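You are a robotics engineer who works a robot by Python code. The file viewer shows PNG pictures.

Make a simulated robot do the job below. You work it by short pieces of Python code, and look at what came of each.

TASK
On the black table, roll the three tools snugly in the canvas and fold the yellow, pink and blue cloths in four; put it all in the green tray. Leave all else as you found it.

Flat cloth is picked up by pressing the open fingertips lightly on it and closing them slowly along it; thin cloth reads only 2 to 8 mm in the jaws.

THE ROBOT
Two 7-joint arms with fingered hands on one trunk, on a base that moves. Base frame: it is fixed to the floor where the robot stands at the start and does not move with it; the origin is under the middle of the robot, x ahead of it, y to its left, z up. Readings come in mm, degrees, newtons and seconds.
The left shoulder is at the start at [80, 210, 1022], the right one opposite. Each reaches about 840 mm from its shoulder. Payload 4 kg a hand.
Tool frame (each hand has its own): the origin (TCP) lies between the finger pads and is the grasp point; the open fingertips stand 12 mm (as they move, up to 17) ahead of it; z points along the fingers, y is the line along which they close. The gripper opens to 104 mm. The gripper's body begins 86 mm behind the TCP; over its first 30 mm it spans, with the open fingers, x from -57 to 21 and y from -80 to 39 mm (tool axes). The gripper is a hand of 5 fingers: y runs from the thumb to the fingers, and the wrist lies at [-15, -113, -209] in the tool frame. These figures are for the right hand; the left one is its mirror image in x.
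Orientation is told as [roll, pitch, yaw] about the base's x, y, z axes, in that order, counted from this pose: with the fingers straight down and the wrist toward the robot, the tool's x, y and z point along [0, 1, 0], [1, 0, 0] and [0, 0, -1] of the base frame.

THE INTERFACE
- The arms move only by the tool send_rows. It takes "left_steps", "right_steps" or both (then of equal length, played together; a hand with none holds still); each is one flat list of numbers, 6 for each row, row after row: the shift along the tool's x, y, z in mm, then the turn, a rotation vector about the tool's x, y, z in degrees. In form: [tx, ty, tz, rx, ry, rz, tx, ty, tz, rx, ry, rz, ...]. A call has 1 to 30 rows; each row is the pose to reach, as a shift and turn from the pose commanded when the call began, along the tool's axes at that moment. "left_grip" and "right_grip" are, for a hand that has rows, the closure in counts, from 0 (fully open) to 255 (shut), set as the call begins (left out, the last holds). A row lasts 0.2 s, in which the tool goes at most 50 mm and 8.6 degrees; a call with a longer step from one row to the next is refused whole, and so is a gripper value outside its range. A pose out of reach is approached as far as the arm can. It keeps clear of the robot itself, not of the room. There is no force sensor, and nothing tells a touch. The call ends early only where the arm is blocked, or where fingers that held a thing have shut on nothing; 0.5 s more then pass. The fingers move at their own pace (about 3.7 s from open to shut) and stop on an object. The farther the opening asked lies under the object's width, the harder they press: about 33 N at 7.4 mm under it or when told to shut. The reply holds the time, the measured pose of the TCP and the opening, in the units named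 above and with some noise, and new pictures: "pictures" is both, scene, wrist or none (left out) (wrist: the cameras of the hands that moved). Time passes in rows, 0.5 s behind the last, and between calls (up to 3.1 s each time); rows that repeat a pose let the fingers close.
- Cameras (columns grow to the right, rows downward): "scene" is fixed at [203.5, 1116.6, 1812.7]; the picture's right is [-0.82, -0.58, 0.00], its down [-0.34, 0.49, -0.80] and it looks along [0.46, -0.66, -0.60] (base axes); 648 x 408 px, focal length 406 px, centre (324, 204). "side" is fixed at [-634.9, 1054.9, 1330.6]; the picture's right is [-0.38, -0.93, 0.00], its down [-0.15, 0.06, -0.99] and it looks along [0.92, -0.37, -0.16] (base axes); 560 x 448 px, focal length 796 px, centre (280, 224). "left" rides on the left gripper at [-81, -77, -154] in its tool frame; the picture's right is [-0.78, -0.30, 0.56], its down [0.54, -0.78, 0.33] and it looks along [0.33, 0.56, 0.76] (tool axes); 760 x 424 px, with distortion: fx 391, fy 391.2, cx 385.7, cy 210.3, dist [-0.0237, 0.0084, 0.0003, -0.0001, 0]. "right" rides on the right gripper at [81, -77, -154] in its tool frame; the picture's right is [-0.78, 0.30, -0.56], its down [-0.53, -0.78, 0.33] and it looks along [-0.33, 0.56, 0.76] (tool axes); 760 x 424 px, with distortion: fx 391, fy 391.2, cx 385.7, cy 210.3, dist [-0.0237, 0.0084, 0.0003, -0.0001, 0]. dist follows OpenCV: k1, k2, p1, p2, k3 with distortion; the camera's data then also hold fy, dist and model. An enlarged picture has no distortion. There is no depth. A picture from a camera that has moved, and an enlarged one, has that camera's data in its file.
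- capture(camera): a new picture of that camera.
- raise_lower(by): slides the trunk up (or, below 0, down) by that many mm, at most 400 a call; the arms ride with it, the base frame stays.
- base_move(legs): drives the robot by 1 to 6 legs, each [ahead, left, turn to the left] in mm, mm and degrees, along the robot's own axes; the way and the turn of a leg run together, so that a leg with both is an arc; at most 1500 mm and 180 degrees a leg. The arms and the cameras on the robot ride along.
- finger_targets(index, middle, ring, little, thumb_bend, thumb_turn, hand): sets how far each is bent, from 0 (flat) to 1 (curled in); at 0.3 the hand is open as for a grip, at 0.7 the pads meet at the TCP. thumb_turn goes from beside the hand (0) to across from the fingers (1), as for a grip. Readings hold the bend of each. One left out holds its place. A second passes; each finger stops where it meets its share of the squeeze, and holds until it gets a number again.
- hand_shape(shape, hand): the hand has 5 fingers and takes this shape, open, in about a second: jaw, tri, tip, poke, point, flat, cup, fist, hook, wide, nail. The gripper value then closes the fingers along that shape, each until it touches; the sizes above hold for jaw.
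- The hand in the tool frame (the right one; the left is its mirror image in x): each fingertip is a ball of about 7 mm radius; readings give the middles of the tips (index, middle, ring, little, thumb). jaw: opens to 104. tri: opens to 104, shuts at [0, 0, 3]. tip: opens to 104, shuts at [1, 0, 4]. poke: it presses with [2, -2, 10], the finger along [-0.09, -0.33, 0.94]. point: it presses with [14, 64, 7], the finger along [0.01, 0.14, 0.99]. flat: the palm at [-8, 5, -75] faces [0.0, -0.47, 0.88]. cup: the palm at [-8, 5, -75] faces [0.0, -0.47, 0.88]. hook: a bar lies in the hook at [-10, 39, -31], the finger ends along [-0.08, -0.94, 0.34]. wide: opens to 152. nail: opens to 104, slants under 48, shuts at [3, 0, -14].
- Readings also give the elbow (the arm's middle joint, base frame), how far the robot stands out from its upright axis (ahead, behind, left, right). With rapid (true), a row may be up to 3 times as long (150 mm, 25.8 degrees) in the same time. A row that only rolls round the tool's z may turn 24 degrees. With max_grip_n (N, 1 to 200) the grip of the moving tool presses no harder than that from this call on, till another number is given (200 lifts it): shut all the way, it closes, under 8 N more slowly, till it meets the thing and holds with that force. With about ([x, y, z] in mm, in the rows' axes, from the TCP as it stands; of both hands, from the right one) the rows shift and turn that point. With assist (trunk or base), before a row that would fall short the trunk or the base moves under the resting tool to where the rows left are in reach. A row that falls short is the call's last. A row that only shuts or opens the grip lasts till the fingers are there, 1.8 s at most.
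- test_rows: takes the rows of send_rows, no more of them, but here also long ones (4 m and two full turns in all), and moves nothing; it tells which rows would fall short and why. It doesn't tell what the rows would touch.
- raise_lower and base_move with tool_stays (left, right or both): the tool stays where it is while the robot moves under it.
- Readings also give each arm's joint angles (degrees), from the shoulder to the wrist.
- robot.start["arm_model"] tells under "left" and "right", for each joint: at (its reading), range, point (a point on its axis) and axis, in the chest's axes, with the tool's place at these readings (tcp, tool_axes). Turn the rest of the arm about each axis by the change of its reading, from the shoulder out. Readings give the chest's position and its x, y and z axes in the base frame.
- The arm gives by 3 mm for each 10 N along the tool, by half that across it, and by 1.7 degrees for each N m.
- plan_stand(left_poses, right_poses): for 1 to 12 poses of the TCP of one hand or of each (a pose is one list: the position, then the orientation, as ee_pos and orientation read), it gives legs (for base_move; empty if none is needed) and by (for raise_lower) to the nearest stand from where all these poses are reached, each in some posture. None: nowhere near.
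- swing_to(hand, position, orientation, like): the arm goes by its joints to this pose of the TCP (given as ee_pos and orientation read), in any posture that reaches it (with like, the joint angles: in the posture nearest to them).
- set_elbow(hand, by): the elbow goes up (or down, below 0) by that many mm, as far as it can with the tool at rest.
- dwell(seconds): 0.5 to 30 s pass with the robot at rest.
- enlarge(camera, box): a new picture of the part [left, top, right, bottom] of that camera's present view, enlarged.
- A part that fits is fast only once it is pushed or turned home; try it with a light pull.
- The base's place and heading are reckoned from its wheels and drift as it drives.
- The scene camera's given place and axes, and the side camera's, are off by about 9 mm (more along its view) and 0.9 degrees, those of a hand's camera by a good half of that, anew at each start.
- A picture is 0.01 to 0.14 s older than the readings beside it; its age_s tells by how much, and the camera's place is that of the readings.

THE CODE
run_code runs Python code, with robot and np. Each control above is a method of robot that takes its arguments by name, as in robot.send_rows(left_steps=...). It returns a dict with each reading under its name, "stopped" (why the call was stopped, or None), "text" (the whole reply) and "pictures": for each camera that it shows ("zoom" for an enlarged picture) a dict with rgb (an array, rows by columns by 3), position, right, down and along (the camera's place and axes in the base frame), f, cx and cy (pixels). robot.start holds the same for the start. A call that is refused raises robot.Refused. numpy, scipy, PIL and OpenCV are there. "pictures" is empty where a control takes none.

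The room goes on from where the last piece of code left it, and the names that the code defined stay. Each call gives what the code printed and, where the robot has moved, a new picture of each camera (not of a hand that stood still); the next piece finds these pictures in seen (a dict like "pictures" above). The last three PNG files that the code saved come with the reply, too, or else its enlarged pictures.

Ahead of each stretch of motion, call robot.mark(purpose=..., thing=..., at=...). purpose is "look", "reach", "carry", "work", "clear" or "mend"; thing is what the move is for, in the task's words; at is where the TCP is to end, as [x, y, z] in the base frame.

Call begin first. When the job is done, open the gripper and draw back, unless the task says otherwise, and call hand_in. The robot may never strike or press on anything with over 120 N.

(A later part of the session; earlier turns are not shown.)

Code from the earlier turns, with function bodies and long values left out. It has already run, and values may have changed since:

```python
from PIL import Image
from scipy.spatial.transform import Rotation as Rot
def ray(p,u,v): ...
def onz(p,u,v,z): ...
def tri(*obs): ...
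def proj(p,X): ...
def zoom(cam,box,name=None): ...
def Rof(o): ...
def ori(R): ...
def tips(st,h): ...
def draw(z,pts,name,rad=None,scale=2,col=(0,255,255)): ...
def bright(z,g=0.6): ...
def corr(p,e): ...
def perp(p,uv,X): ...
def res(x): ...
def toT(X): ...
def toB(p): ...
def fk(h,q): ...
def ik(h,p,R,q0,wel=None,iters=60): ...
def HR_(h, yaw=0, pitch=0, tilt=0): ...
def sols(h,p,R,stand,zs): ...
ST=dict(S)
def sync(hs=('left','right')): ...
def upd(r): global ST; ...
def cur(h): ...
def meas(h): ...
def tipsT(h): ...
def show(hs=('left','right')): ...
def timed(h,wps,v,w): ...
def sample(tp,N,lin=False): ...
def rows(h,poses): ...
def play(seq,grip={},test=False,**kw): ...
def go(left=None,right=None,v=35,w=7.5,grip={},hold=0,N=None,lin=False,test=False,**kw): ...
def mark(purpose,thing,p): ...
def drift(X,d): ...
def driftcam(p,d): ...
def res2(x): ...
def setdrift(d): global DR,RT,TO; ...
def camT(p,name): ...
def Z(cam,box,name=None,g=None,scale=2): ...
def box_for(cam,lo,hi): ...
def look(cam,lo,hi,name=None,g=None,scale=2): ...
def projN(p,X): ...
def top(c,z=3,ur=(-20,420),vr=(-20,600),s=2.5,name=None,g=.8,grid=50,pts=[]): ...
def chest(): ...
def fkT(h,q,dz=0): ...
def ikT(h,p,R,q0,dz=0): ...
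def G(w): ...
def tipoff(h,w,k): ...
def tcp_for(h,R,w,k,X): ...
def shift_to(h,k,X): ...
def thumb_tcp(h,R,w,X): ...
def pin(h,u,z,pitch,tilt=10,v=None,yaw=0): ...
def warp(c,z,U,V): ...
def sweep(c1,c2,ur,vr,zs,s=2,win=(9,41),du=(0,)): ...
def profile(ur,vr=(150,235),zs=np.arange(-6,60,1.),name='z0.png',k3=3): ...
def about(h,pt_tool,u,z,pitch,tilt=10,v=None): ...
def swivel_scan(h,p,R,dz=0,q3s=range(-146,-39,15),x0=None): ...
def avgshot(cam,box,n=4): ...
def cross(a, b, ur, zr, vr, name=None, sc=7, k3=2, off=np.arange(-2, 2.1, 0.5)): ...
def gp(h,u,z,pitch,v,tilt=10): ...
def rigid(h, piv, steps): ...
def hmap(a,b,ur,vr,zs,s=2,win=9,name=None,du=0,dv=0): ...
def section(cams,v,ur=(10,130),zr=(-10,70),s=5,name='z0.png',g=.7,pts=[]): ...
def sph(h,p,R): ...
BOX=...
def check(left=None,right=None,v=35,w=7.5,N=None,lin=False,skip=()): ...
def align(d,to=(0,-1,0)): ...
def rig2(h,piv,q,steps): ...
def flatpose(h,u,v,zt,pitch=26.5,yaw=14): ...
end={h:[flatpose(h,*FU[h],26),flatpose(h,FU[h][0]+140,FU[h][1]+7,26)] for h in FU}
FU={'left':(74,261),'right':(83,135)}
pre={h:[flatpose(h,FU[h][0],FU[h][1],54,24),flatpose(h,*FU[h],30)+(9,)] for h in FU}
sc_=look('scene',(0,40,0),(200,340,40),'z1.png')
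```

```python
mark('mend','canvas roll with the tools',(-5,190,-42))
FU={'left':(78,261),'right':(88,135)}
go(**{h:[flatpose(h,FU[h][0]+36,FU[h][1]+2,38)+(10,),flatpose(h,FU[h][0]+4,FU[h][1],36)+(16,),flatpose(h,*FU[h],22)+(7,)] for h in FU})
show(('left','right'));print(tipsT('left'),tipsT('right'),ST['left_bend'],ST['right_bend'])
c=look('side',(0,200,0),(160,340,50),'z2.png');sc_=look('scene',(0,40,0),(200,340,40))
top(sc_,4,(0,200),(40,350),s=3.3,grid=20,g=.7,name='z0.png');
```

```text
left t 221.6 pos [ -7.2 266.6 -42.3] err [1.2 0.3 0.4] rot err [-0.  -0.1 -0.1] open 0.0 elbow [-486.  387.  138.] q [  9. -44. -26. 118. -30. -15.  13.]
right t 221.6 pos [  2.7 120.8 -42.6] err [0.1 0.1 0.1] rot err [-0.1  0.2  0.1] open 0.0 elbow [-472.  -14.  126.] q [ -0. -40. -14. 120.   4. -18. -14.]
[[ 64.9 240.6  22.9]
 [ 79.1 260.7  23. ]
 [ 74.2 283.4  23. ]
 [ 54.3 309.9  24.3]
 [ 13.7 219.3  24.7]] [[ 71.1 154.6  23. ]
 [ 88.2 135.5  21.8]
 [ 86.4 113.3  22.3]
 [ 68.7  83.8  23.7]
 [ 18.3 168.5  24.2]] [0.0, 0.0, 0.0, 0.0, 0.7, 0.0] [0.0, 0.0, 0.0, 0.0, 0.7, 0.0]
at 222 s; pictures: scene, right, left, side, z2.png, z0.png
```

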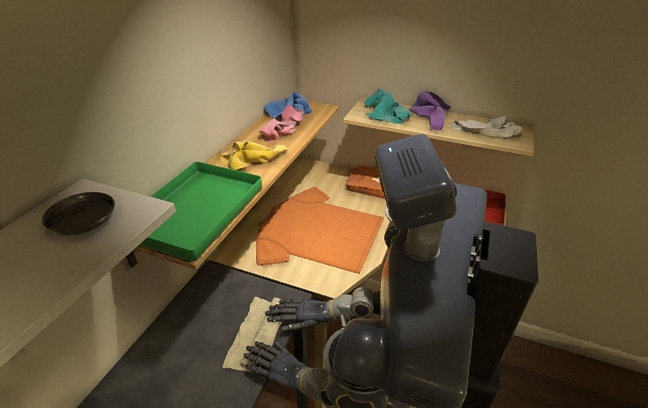

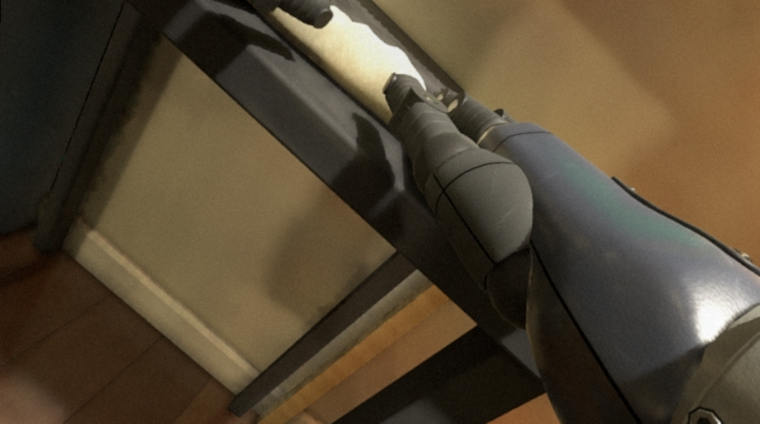

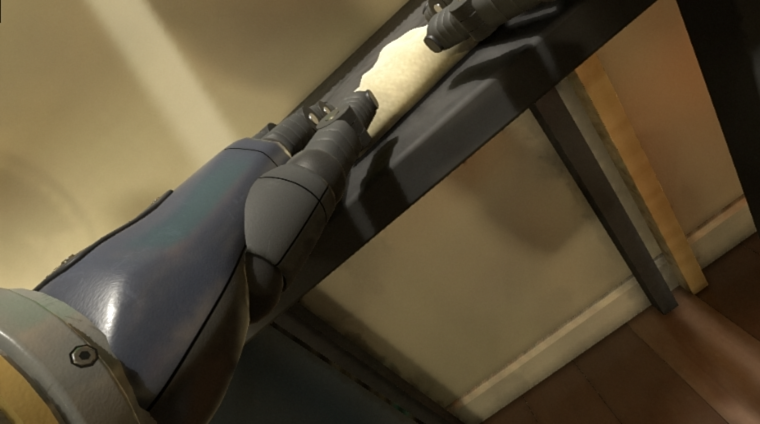

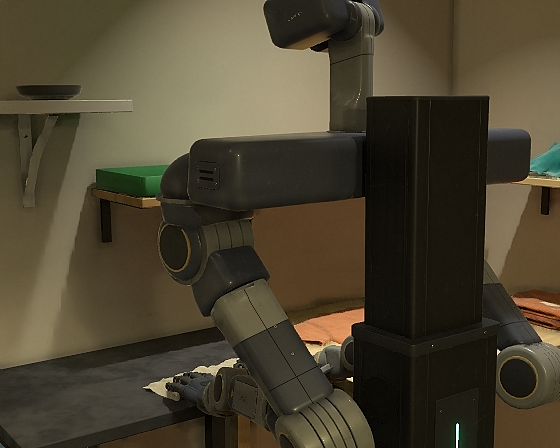

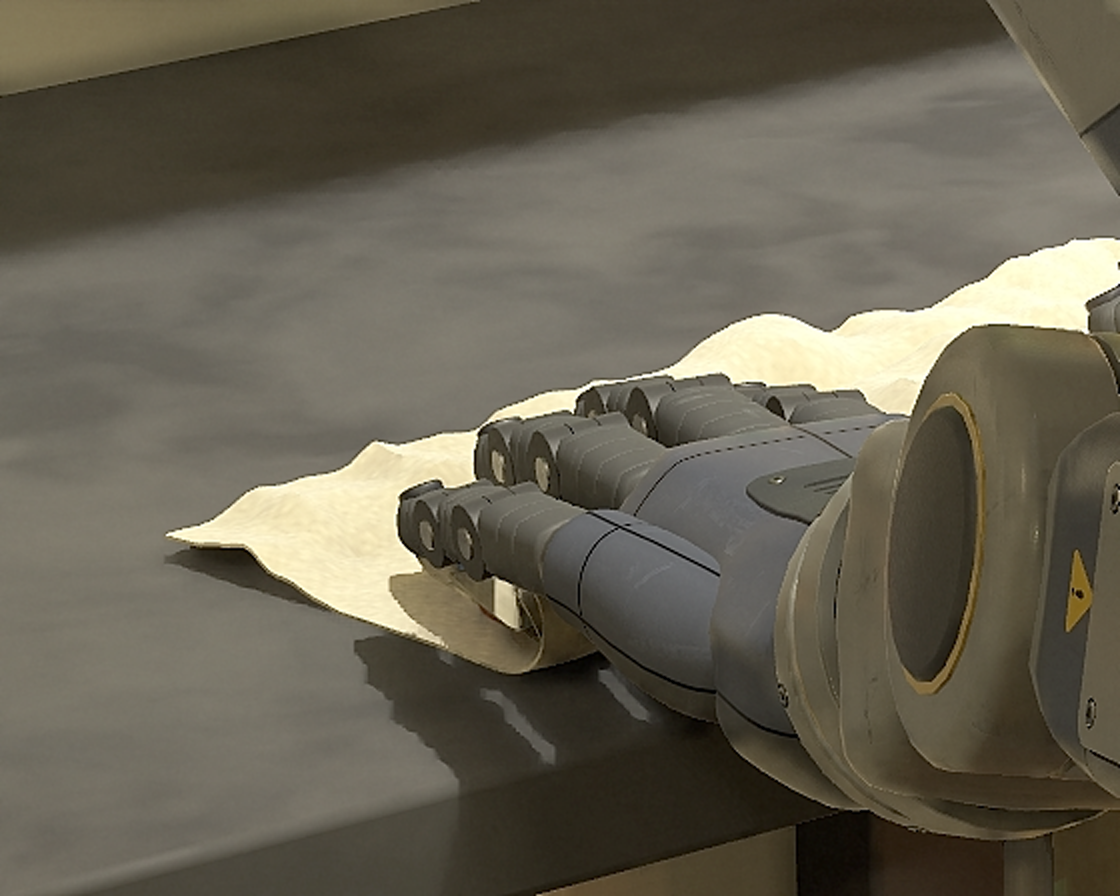

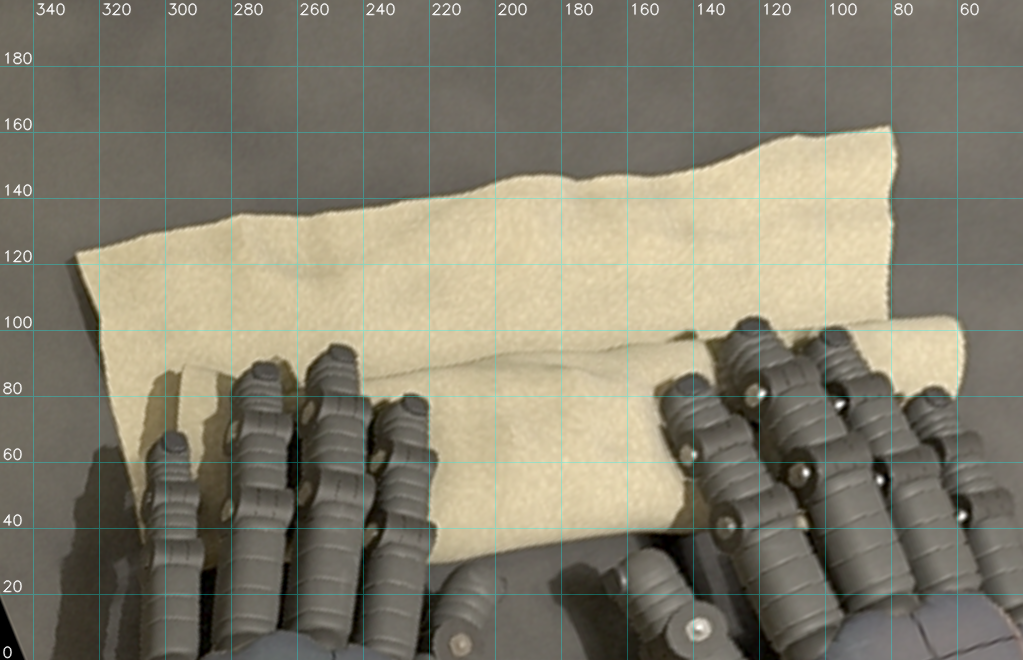

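```python
mark('work','canvas roll with the tools',(130,190,-44))
go(**{h:[flatpose(h,FU[h][0]+1,FU[h][1],20.3)+(2,),flatpose(h,FU[h][0]+51,FU[h][1]+3,20.3)+(11,)] for h in FU})
show(('left','right'));print(tipsT('left'),tipsT('right'))
c=look('side',(0,200,0),(160,340,50),'z2.png');sc_=look('scene',(0,40,0),(200,340,40))
top(sc_,4,(0,200),(40,350),s=3.3,grid=20,g=.7,name='z0.png');
```

```text
left t 223.3 pos [ 44.2 269.9 -44.5] err [ 1.6  0.6 -0.1] rot err [-0.  -0.1 -0.1] open 96.0 elbow [-435.  400.   94.] q [  7. -31. -25. 114. -24. -23.  13.]
right t 223.3 pos [ 53.7 124.  -44.5] err [ 0.2  0.3 -0.1] rot err [-0.   0.1  0.2] open 0.0 elbow [-423.   -8.   88.] q [  2. -28. -15. 115.   4. -24. -13.]
[[115.2 243.8  19.8]
 [130.5 264.   20.8]
 [124.5 287.3  20.4]
 [105.7 313.2  22.1]
 [ 65.1 222.6  22.5]] [[123.1 156.7  20.6]
 [139.4 139.5  20.8]
 [137.4 116.4  20.5]
 [119.7  86.9  21.8]
 [ 69.3 171.5  22.4]]
at 223 s; pictures: scene, right, left, side, z2.png, z0.png
```

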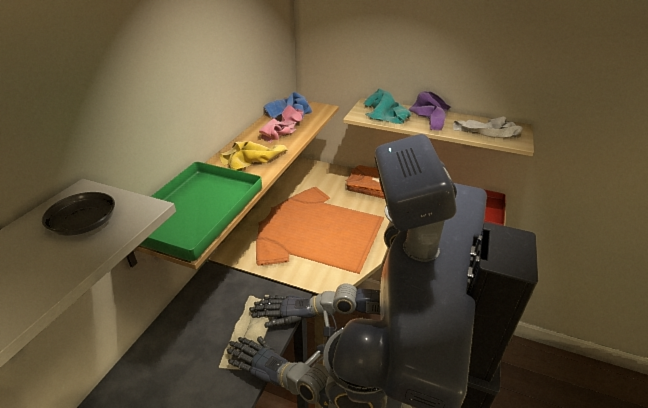

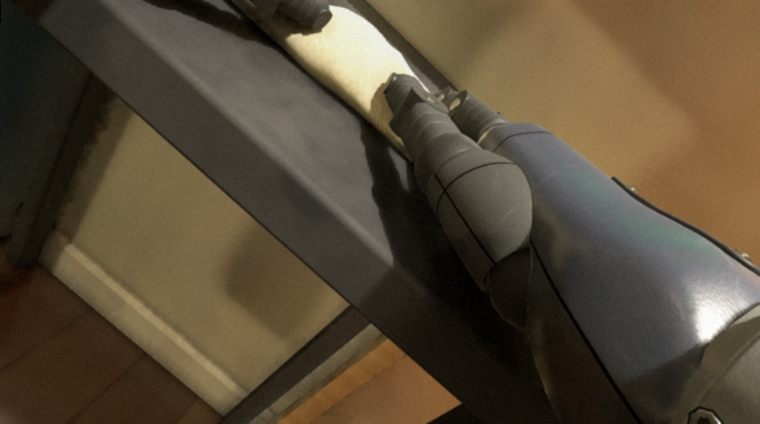

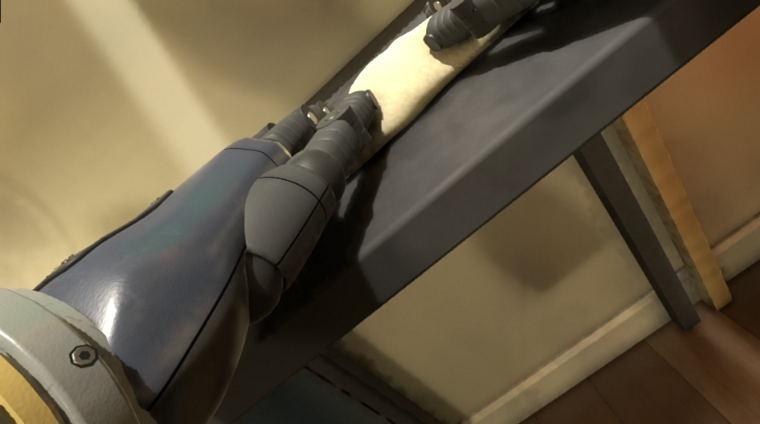

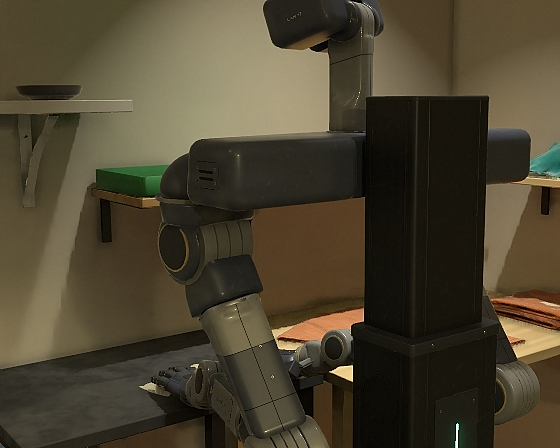

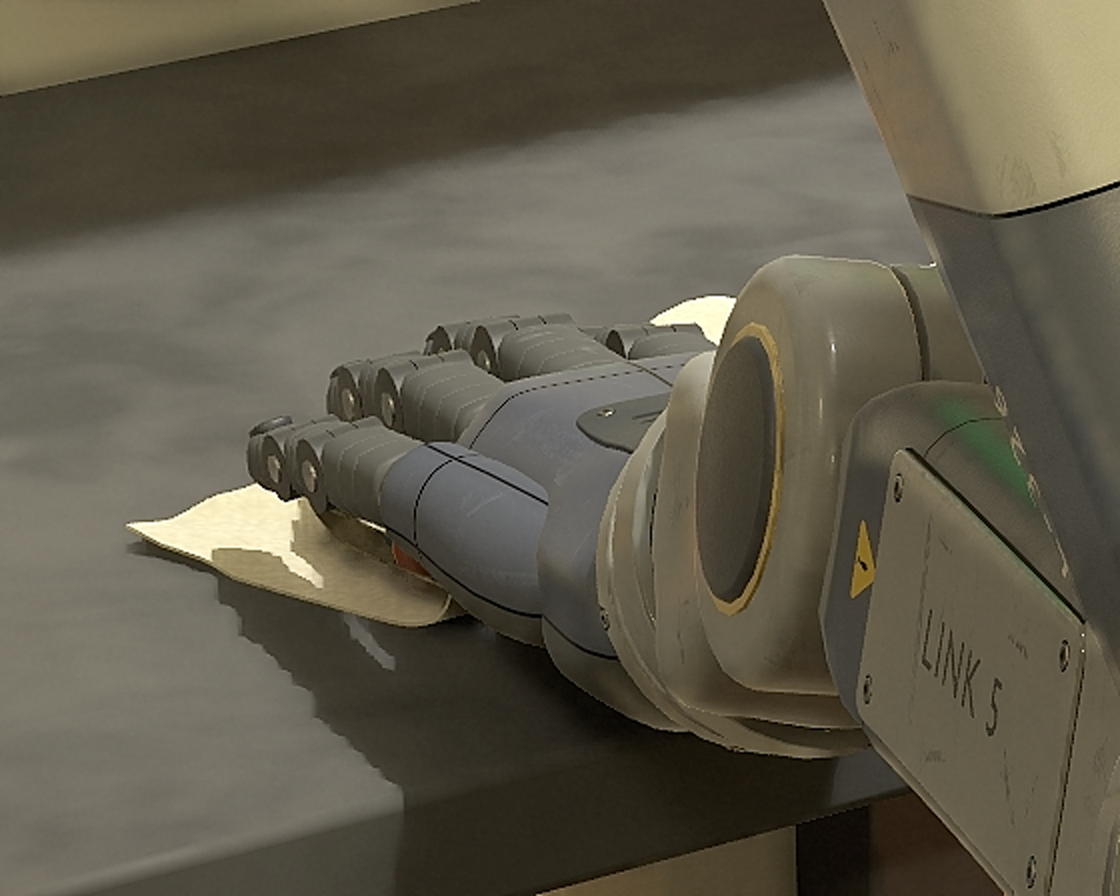

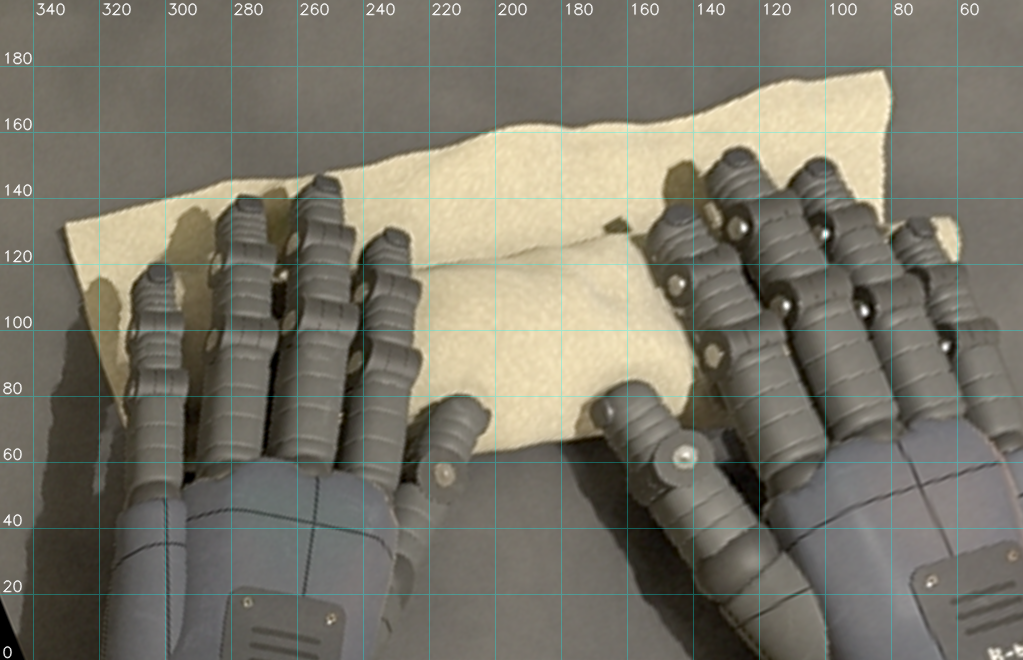

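```python
go(**{h:[flatpose(h,FU[h][0]+66,FU[h][1]+4,19.0,25.8)+(12,),flatpose(h,FU[h][0]+126,FU[h][1]+8,18.6,25.5)+(12,)] for h in FU})
show(('left','right'));print(tipsT('left'),tipsT('right'))
c=look('side',(40,200,0),(200,340,50),'z2.png');sc_=look('scene',(40,40,0),(240,340,40))
top(sc_,4,(40,240),(40,350),s=3.3,grid=20,g=.7,name='z0.png');
```

```text
left t 225.5 pos [117.9 274.8 -44.8] err [ 1.5  0.3 -0.2] rot err [-0.1 -0.5 -0.1] open 96.0 elbow [-355.  411.   55.] q [  6. -14. -24. 106. -16. -31.  11.]
right t 225.5 pos [128.2 129.4 -43.5] err [0.7 1.1 1.1] rot err [ 0.2 -0.5  0.2] open 0.0 elbow [-343.   -7.   53.] q [  5. -12. -17. 106.   4. -32.  -9.]
[[189.6 248.6  18.7]
 [204.9 268.9  19.6]
 [198.9 292.2  19.3]
 [180.1 318.1  21.3]
 [139.6 227.5  21.9]] [[197.5 162.2  20.3]
 [215.2 145.   21.7]
 [212.4 121.9  20.9]
 [194.7  92.4  22.3]
 [144.2 177.7  23.2]]
at 225 s; pictures: scene, right, left, side, z2.png, z0.png
```

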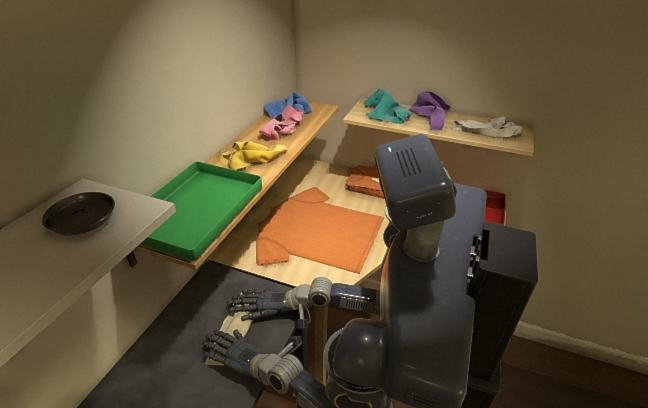

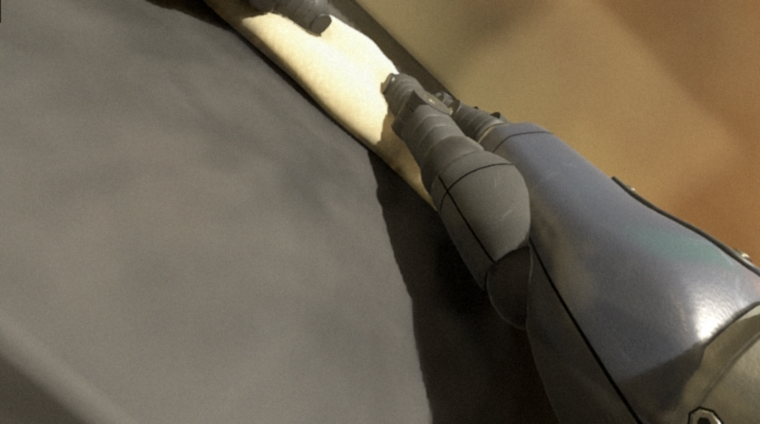

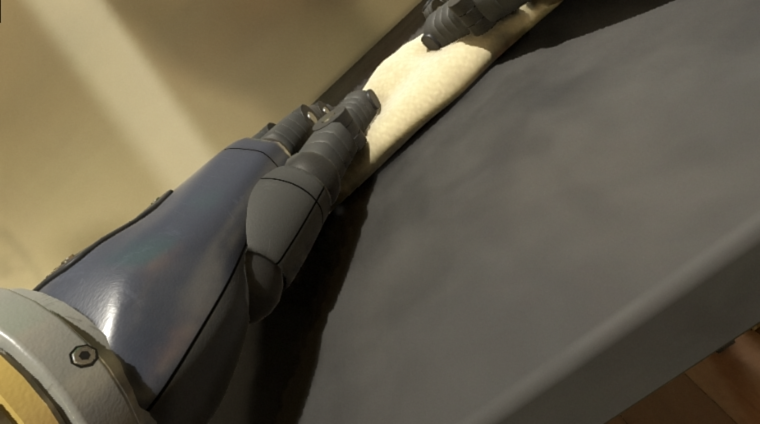

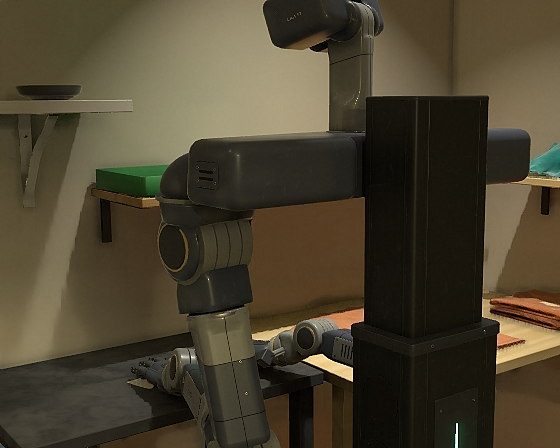

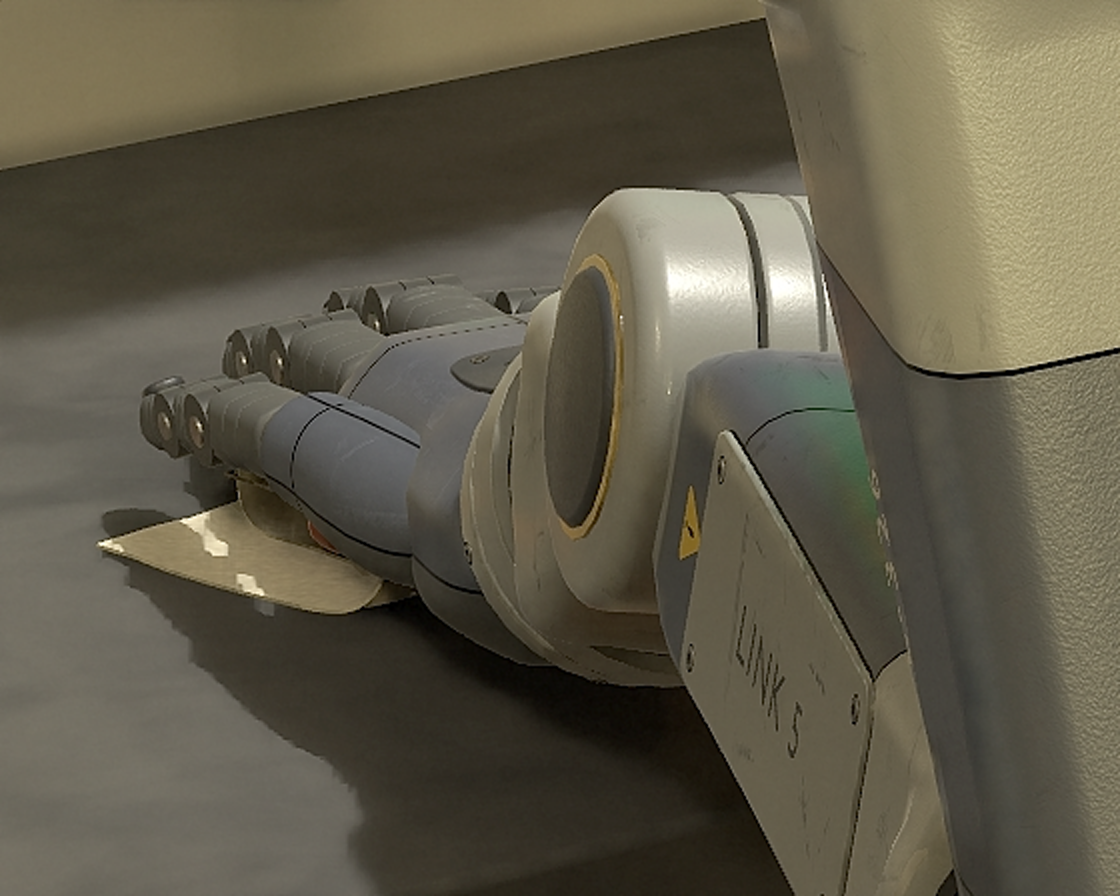

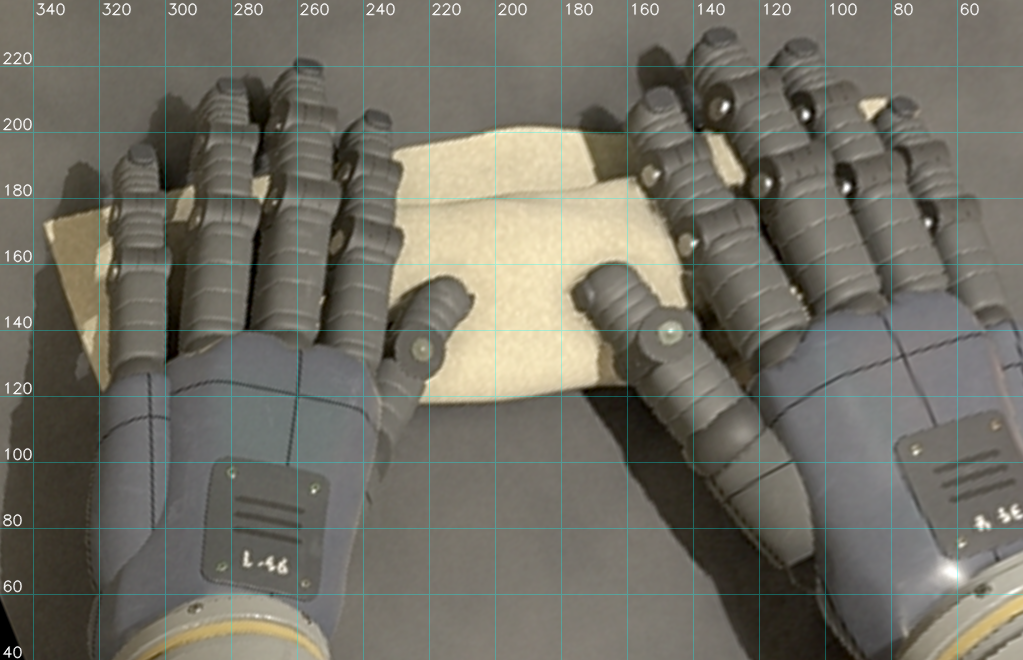

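```python
import inspect
show(['left','right'])
print(BOX)
```

```text
left t 225.5 pos [117.9 274.8 -44.8] err [ 1.5  0.3 -0.2] rot err [-0.1 -0.5 -0.1] open 96.0 elbow [-355.  411.   55.] q [  6. -14. -24. 106. -16. -31.  11.]
right t 225.5 pos [128.2 129.4 -43.5] err [0.7 1.1 1.1] rot err [ 0.2 -0.5  0.2] open 0.0 elbow [-343.   -7.   53.] q [  5. -12. -17. 106.   4. -32.  -9.]
{'shelf': ((159, -665, 330), (400, 295, 349)), 'tray': ((159, -29, 349), (380, 292, 388)), 'wall': ((400, -900, -800), (500, 900, 1500)), 'upper': ((163, 308, 510), (400, 900, 528)), 'table': ((0, -600, -26), (400, 590, -1)), 'cab': ((0, 590, -800), (400, 1000, 60)), 'shelf2': ((-500, -770, 330), (102, -558, 349))}
at 225 s; pictures: none, as the robot has not moved
```

```python
cs=look('scene',(80,30,0),(260,370,40),'z0.png')
cl=camT(robot.capture(camera='left')['pictures']['left'],'left'); cr=camT(robot.capture(camera='right')['pictures']['right'],'right')
Image.fromarray(np.vstack([cl['rgb'],cr['rgb']])).save('z1.png')
cd=look('side',(80,30,0),(260,370,40),'z2.png')
```

```text
at 225 s; pictures: z0.png, z1.png, z2.png
```

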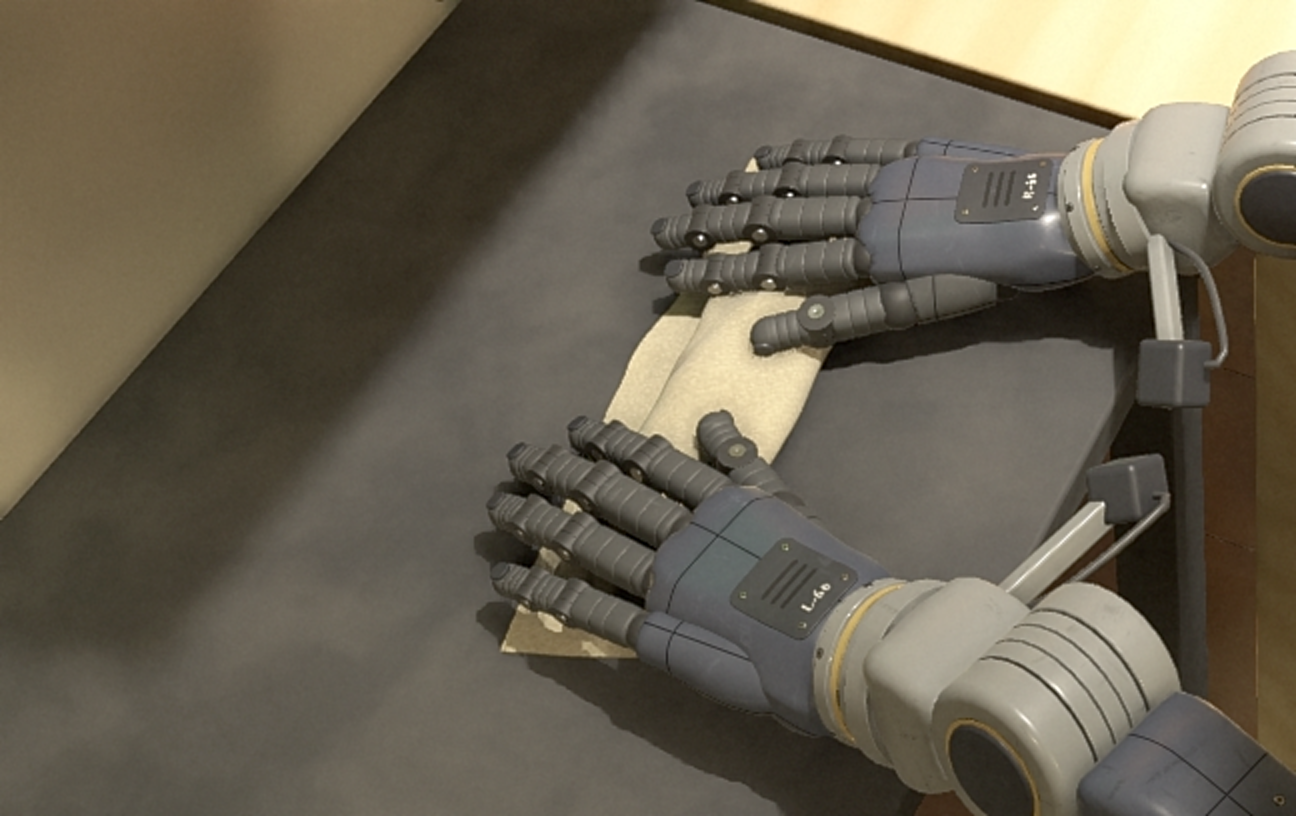

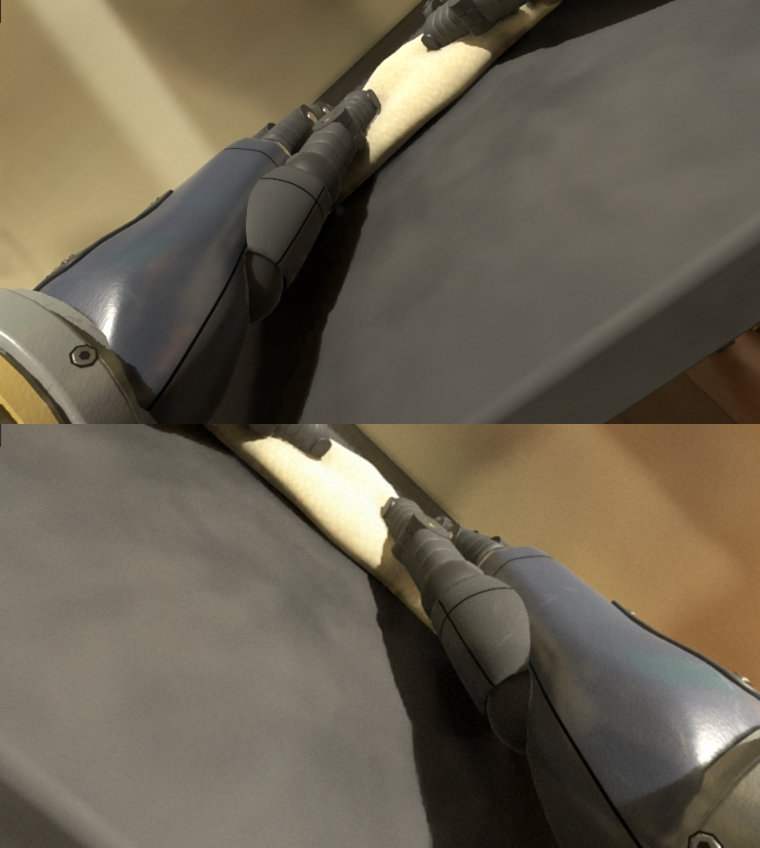

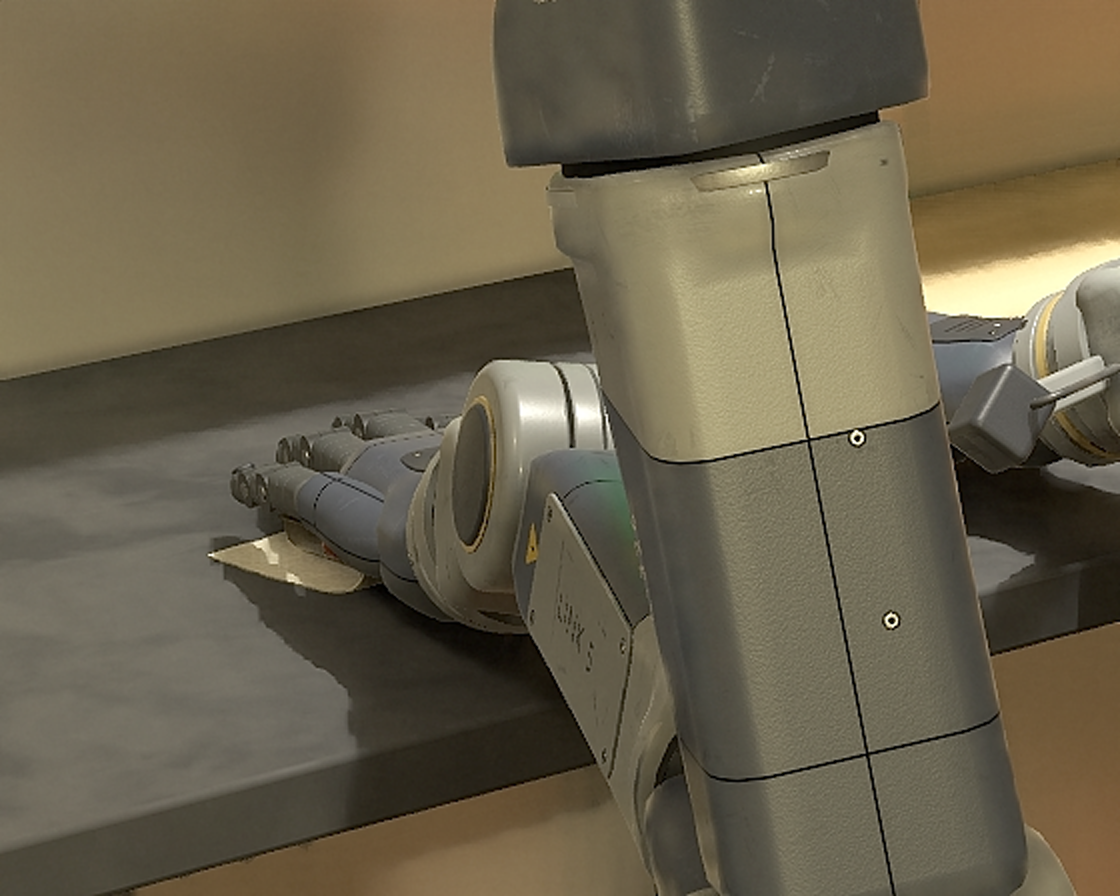

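```python
for h in('left','right'): print(h,tipsT(h).round(1))
F0={'left':(204,269),'right':(214,143)}
W={h:[flatpose(h,F0[h][0]-2,F0[h][1],33,26),flatpose(h,F0[h][0]-22,F0[h][1]-1.5,38,26.5),flatpose(h,F0[h][0]-42,F0[h][1]-3,33,26.5)] for h in F0}
check(left=W['left'],right=W['right'],v=16,skip=('table',))
mark('work','canvas roll',W['right'][-1][0])
go(left=W['left'],right=W['right'],v=16)
show()
cs=look('scene',(80,30,0),(260,370,40),'z0.png')
top(cs,z=3,ur=(80,260),vr=(30,370),s=3.5,name='z1.png',grid=20)
cd=look('side',(100,250,0),(220,350,40),'z2.png')
```

```text
left [[189.6 248.6  18.7]
 [204.9 268.9  19.6]
 [198.9 292.2  19.3]
 [180.1 318.1  21.3]
 [139.6 227.5  21.9]]
right [[197.5 162.2  20.3]
 [215.2 145.   21.7]
 [212.4 121.9  20.9]
 [194.7  92.4  22.3]
 [144.2 177.7  23.2]]
rows 4 {'hands': (7, 0, (0, 0))}
left t 226.8 pos [ 76.5 271.6 -32.1] err [ 0.9  0.3 -0.4] rot err [ 0.3  0.1 -0.1] open 96.0 elbow [-398.  408.   72.] q [  6. -22. -25. 113. -20. -30.  12.]
right t 226.8 pos [ 86.6 126.2 -32.4] err [-0.   0.5 -0.7] rot err [-0.1  0.5  0.3] open 0.0 elbow [-387.   -1.   69.] q [  6. -21. -18. 113.   4. -31. -12.]
at 227 s; pictures: scene, right, left, side, z0.png, z1.png, z2.png
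```

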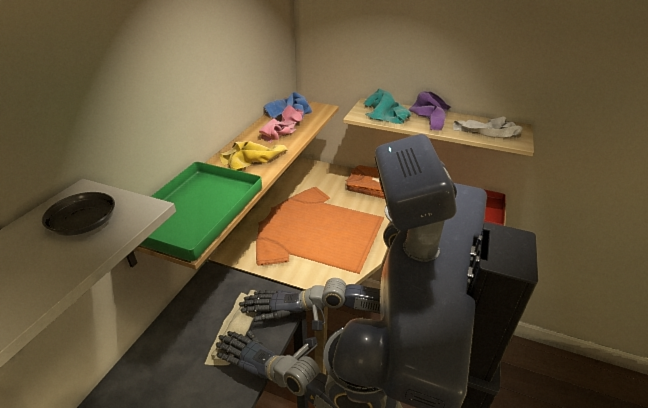

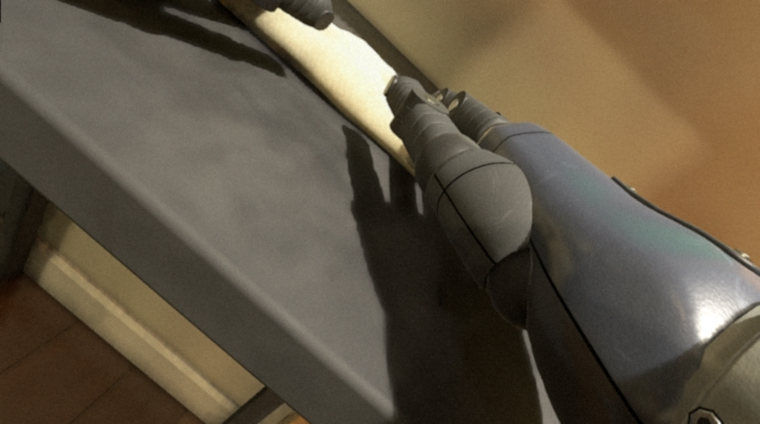

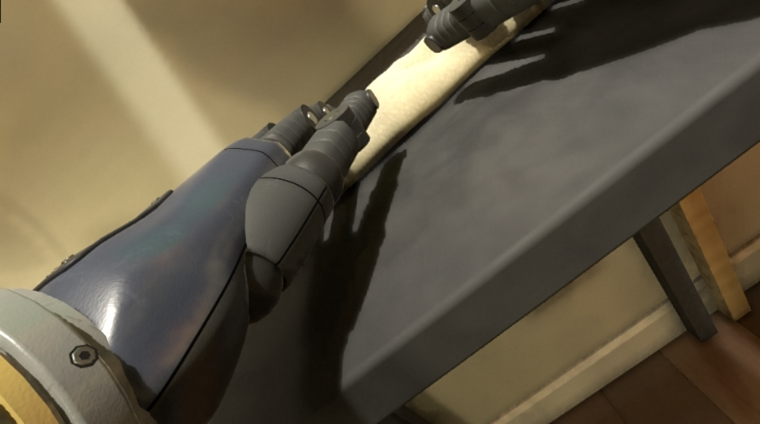

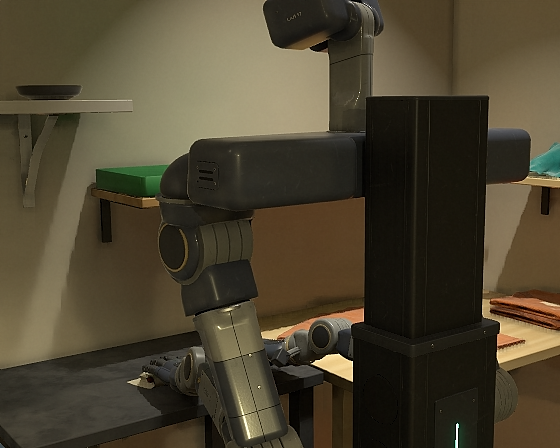

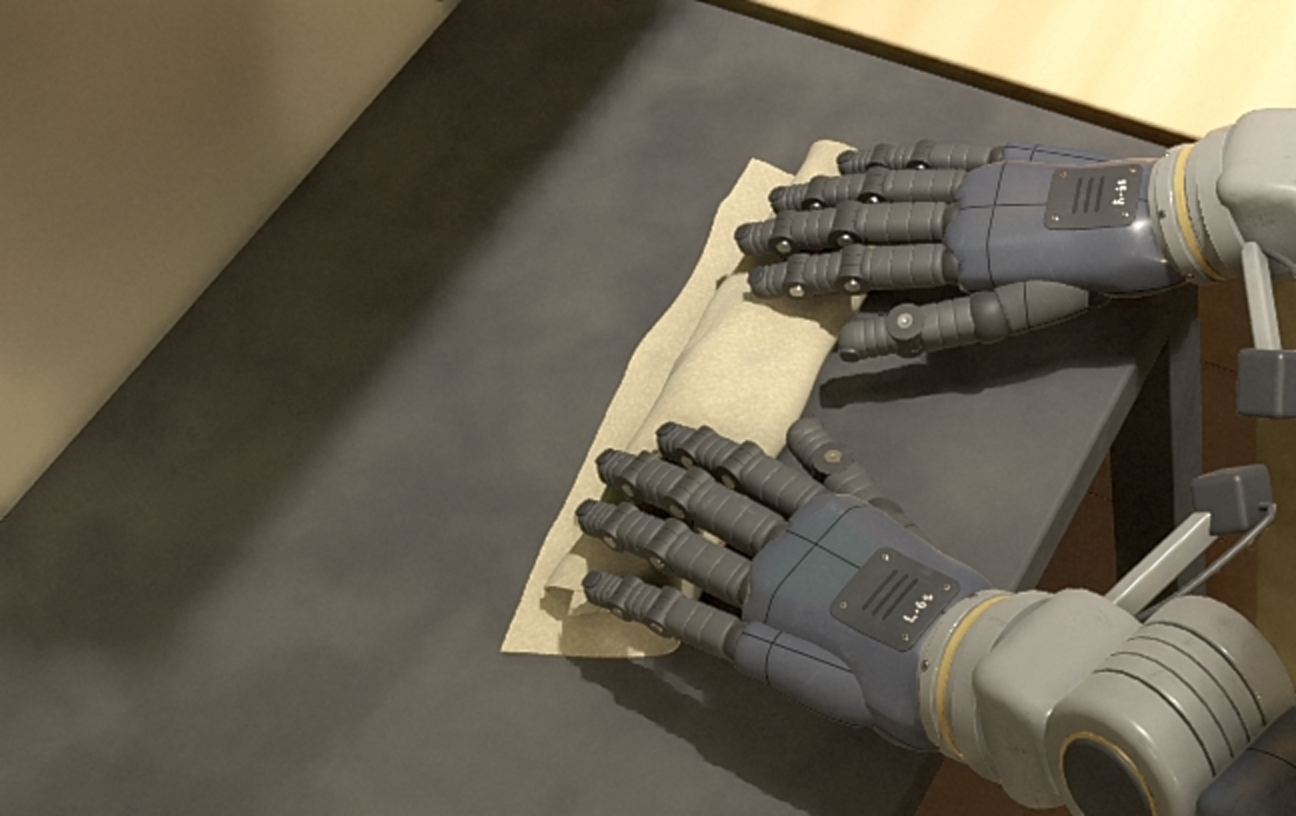

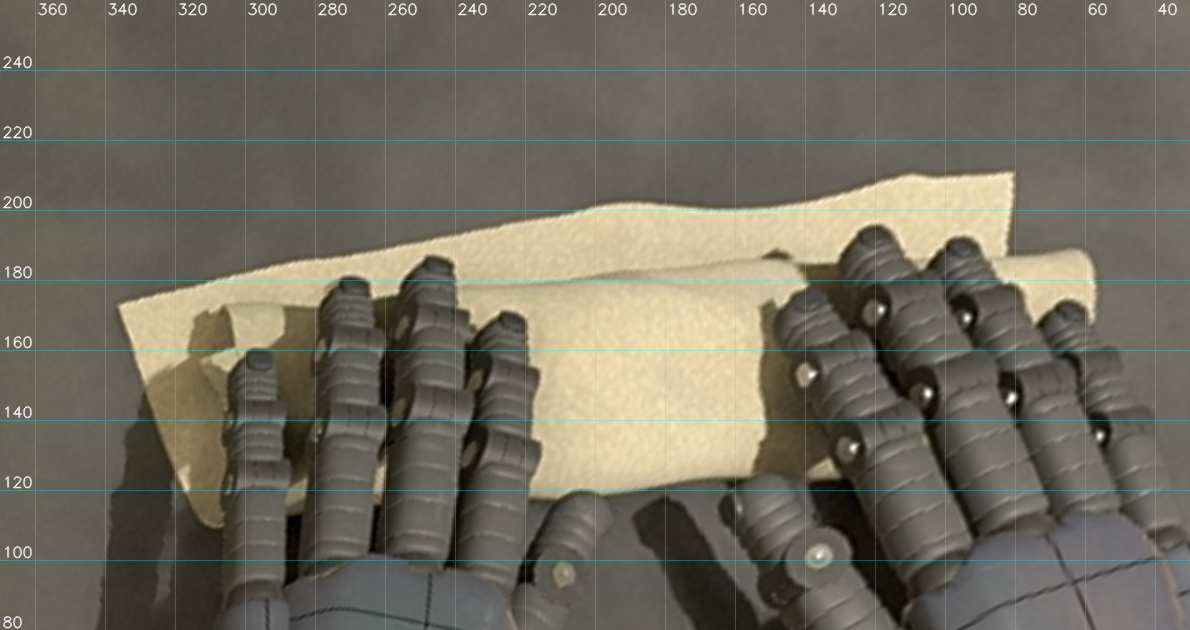

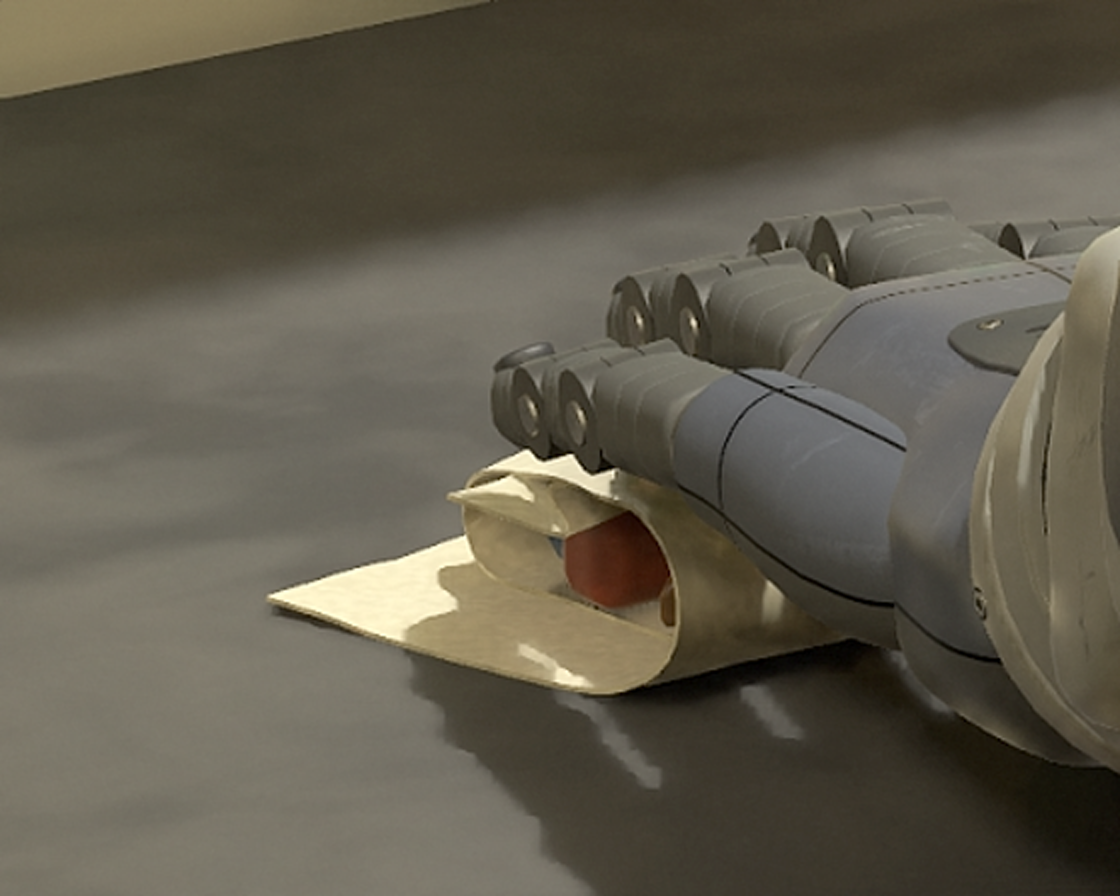

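```python
F1={'left':(163,266),'right':(173,140)}
W={h:[flatpose(h,F1[h][0],F1[h][1],22,26.5)+(11,),flatpose(h,F1[h][0]+3,F1[h][1],17.5,26.5)+(5,),flatpose(h,F1[h][0]+45,F1[h][1]+3.5,17.0,26.3)+(14,),flatpose(h,F1[h][0]+76,F1[h][1]+6,16.0,26)+(14,)] for h in F1}
mark('work','canvas roll',W['right'][-1][0])
go(left=W['left'],right=W['right'],lin=True,max_grip_n=33)
show()
for h in('left','right'): print(h,tipsT(h).round(1))
cs=look('scene',(80,30,0),(260,370,40),'z0.png')
top(cs,z=3,ur=(100,280),vr=(30,370),s=3.5,name='z1.png',grid=20)
cd=look('side',(130,250,0),(250,350,40),'z2.png')
```

```text
left t 228.9 pos [153.8 277.7 -45.4] err [1.8 0.3 2.6] rot err [ 0.  -0.9 -0.2] open 96.0 elbow [-321.  415.   47.] q [  6.  -7. -24. 101. -12. -31.  11.]
right t 228.9 pos [163.9 132.7 -45. ] err [0.8 1.2 3. ] rot err [ 0.4 -0.9  0.4] open 0.0 elbow [-309.   -9.   45.] q [  6.  -5. -20.  99.   5. -31.  -8.]
left [[224.1 251.5  19.7]
 [239.  271.5  20.8]
 [235.8 295.2  22.2]
 [215.  320.8  21.7]
 [174.2 231.8  23.3]]
right [[231.5 166.5  22. ]
 [248.5 148.6  19.6]
 [245.1 124.6  20.5]
 [229.4  95.6  21.7]
 [178.8 180.6  23. ]]
at 229 s; pictures: scene, right, left, side, z0.png, z1.png, z2.png
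```

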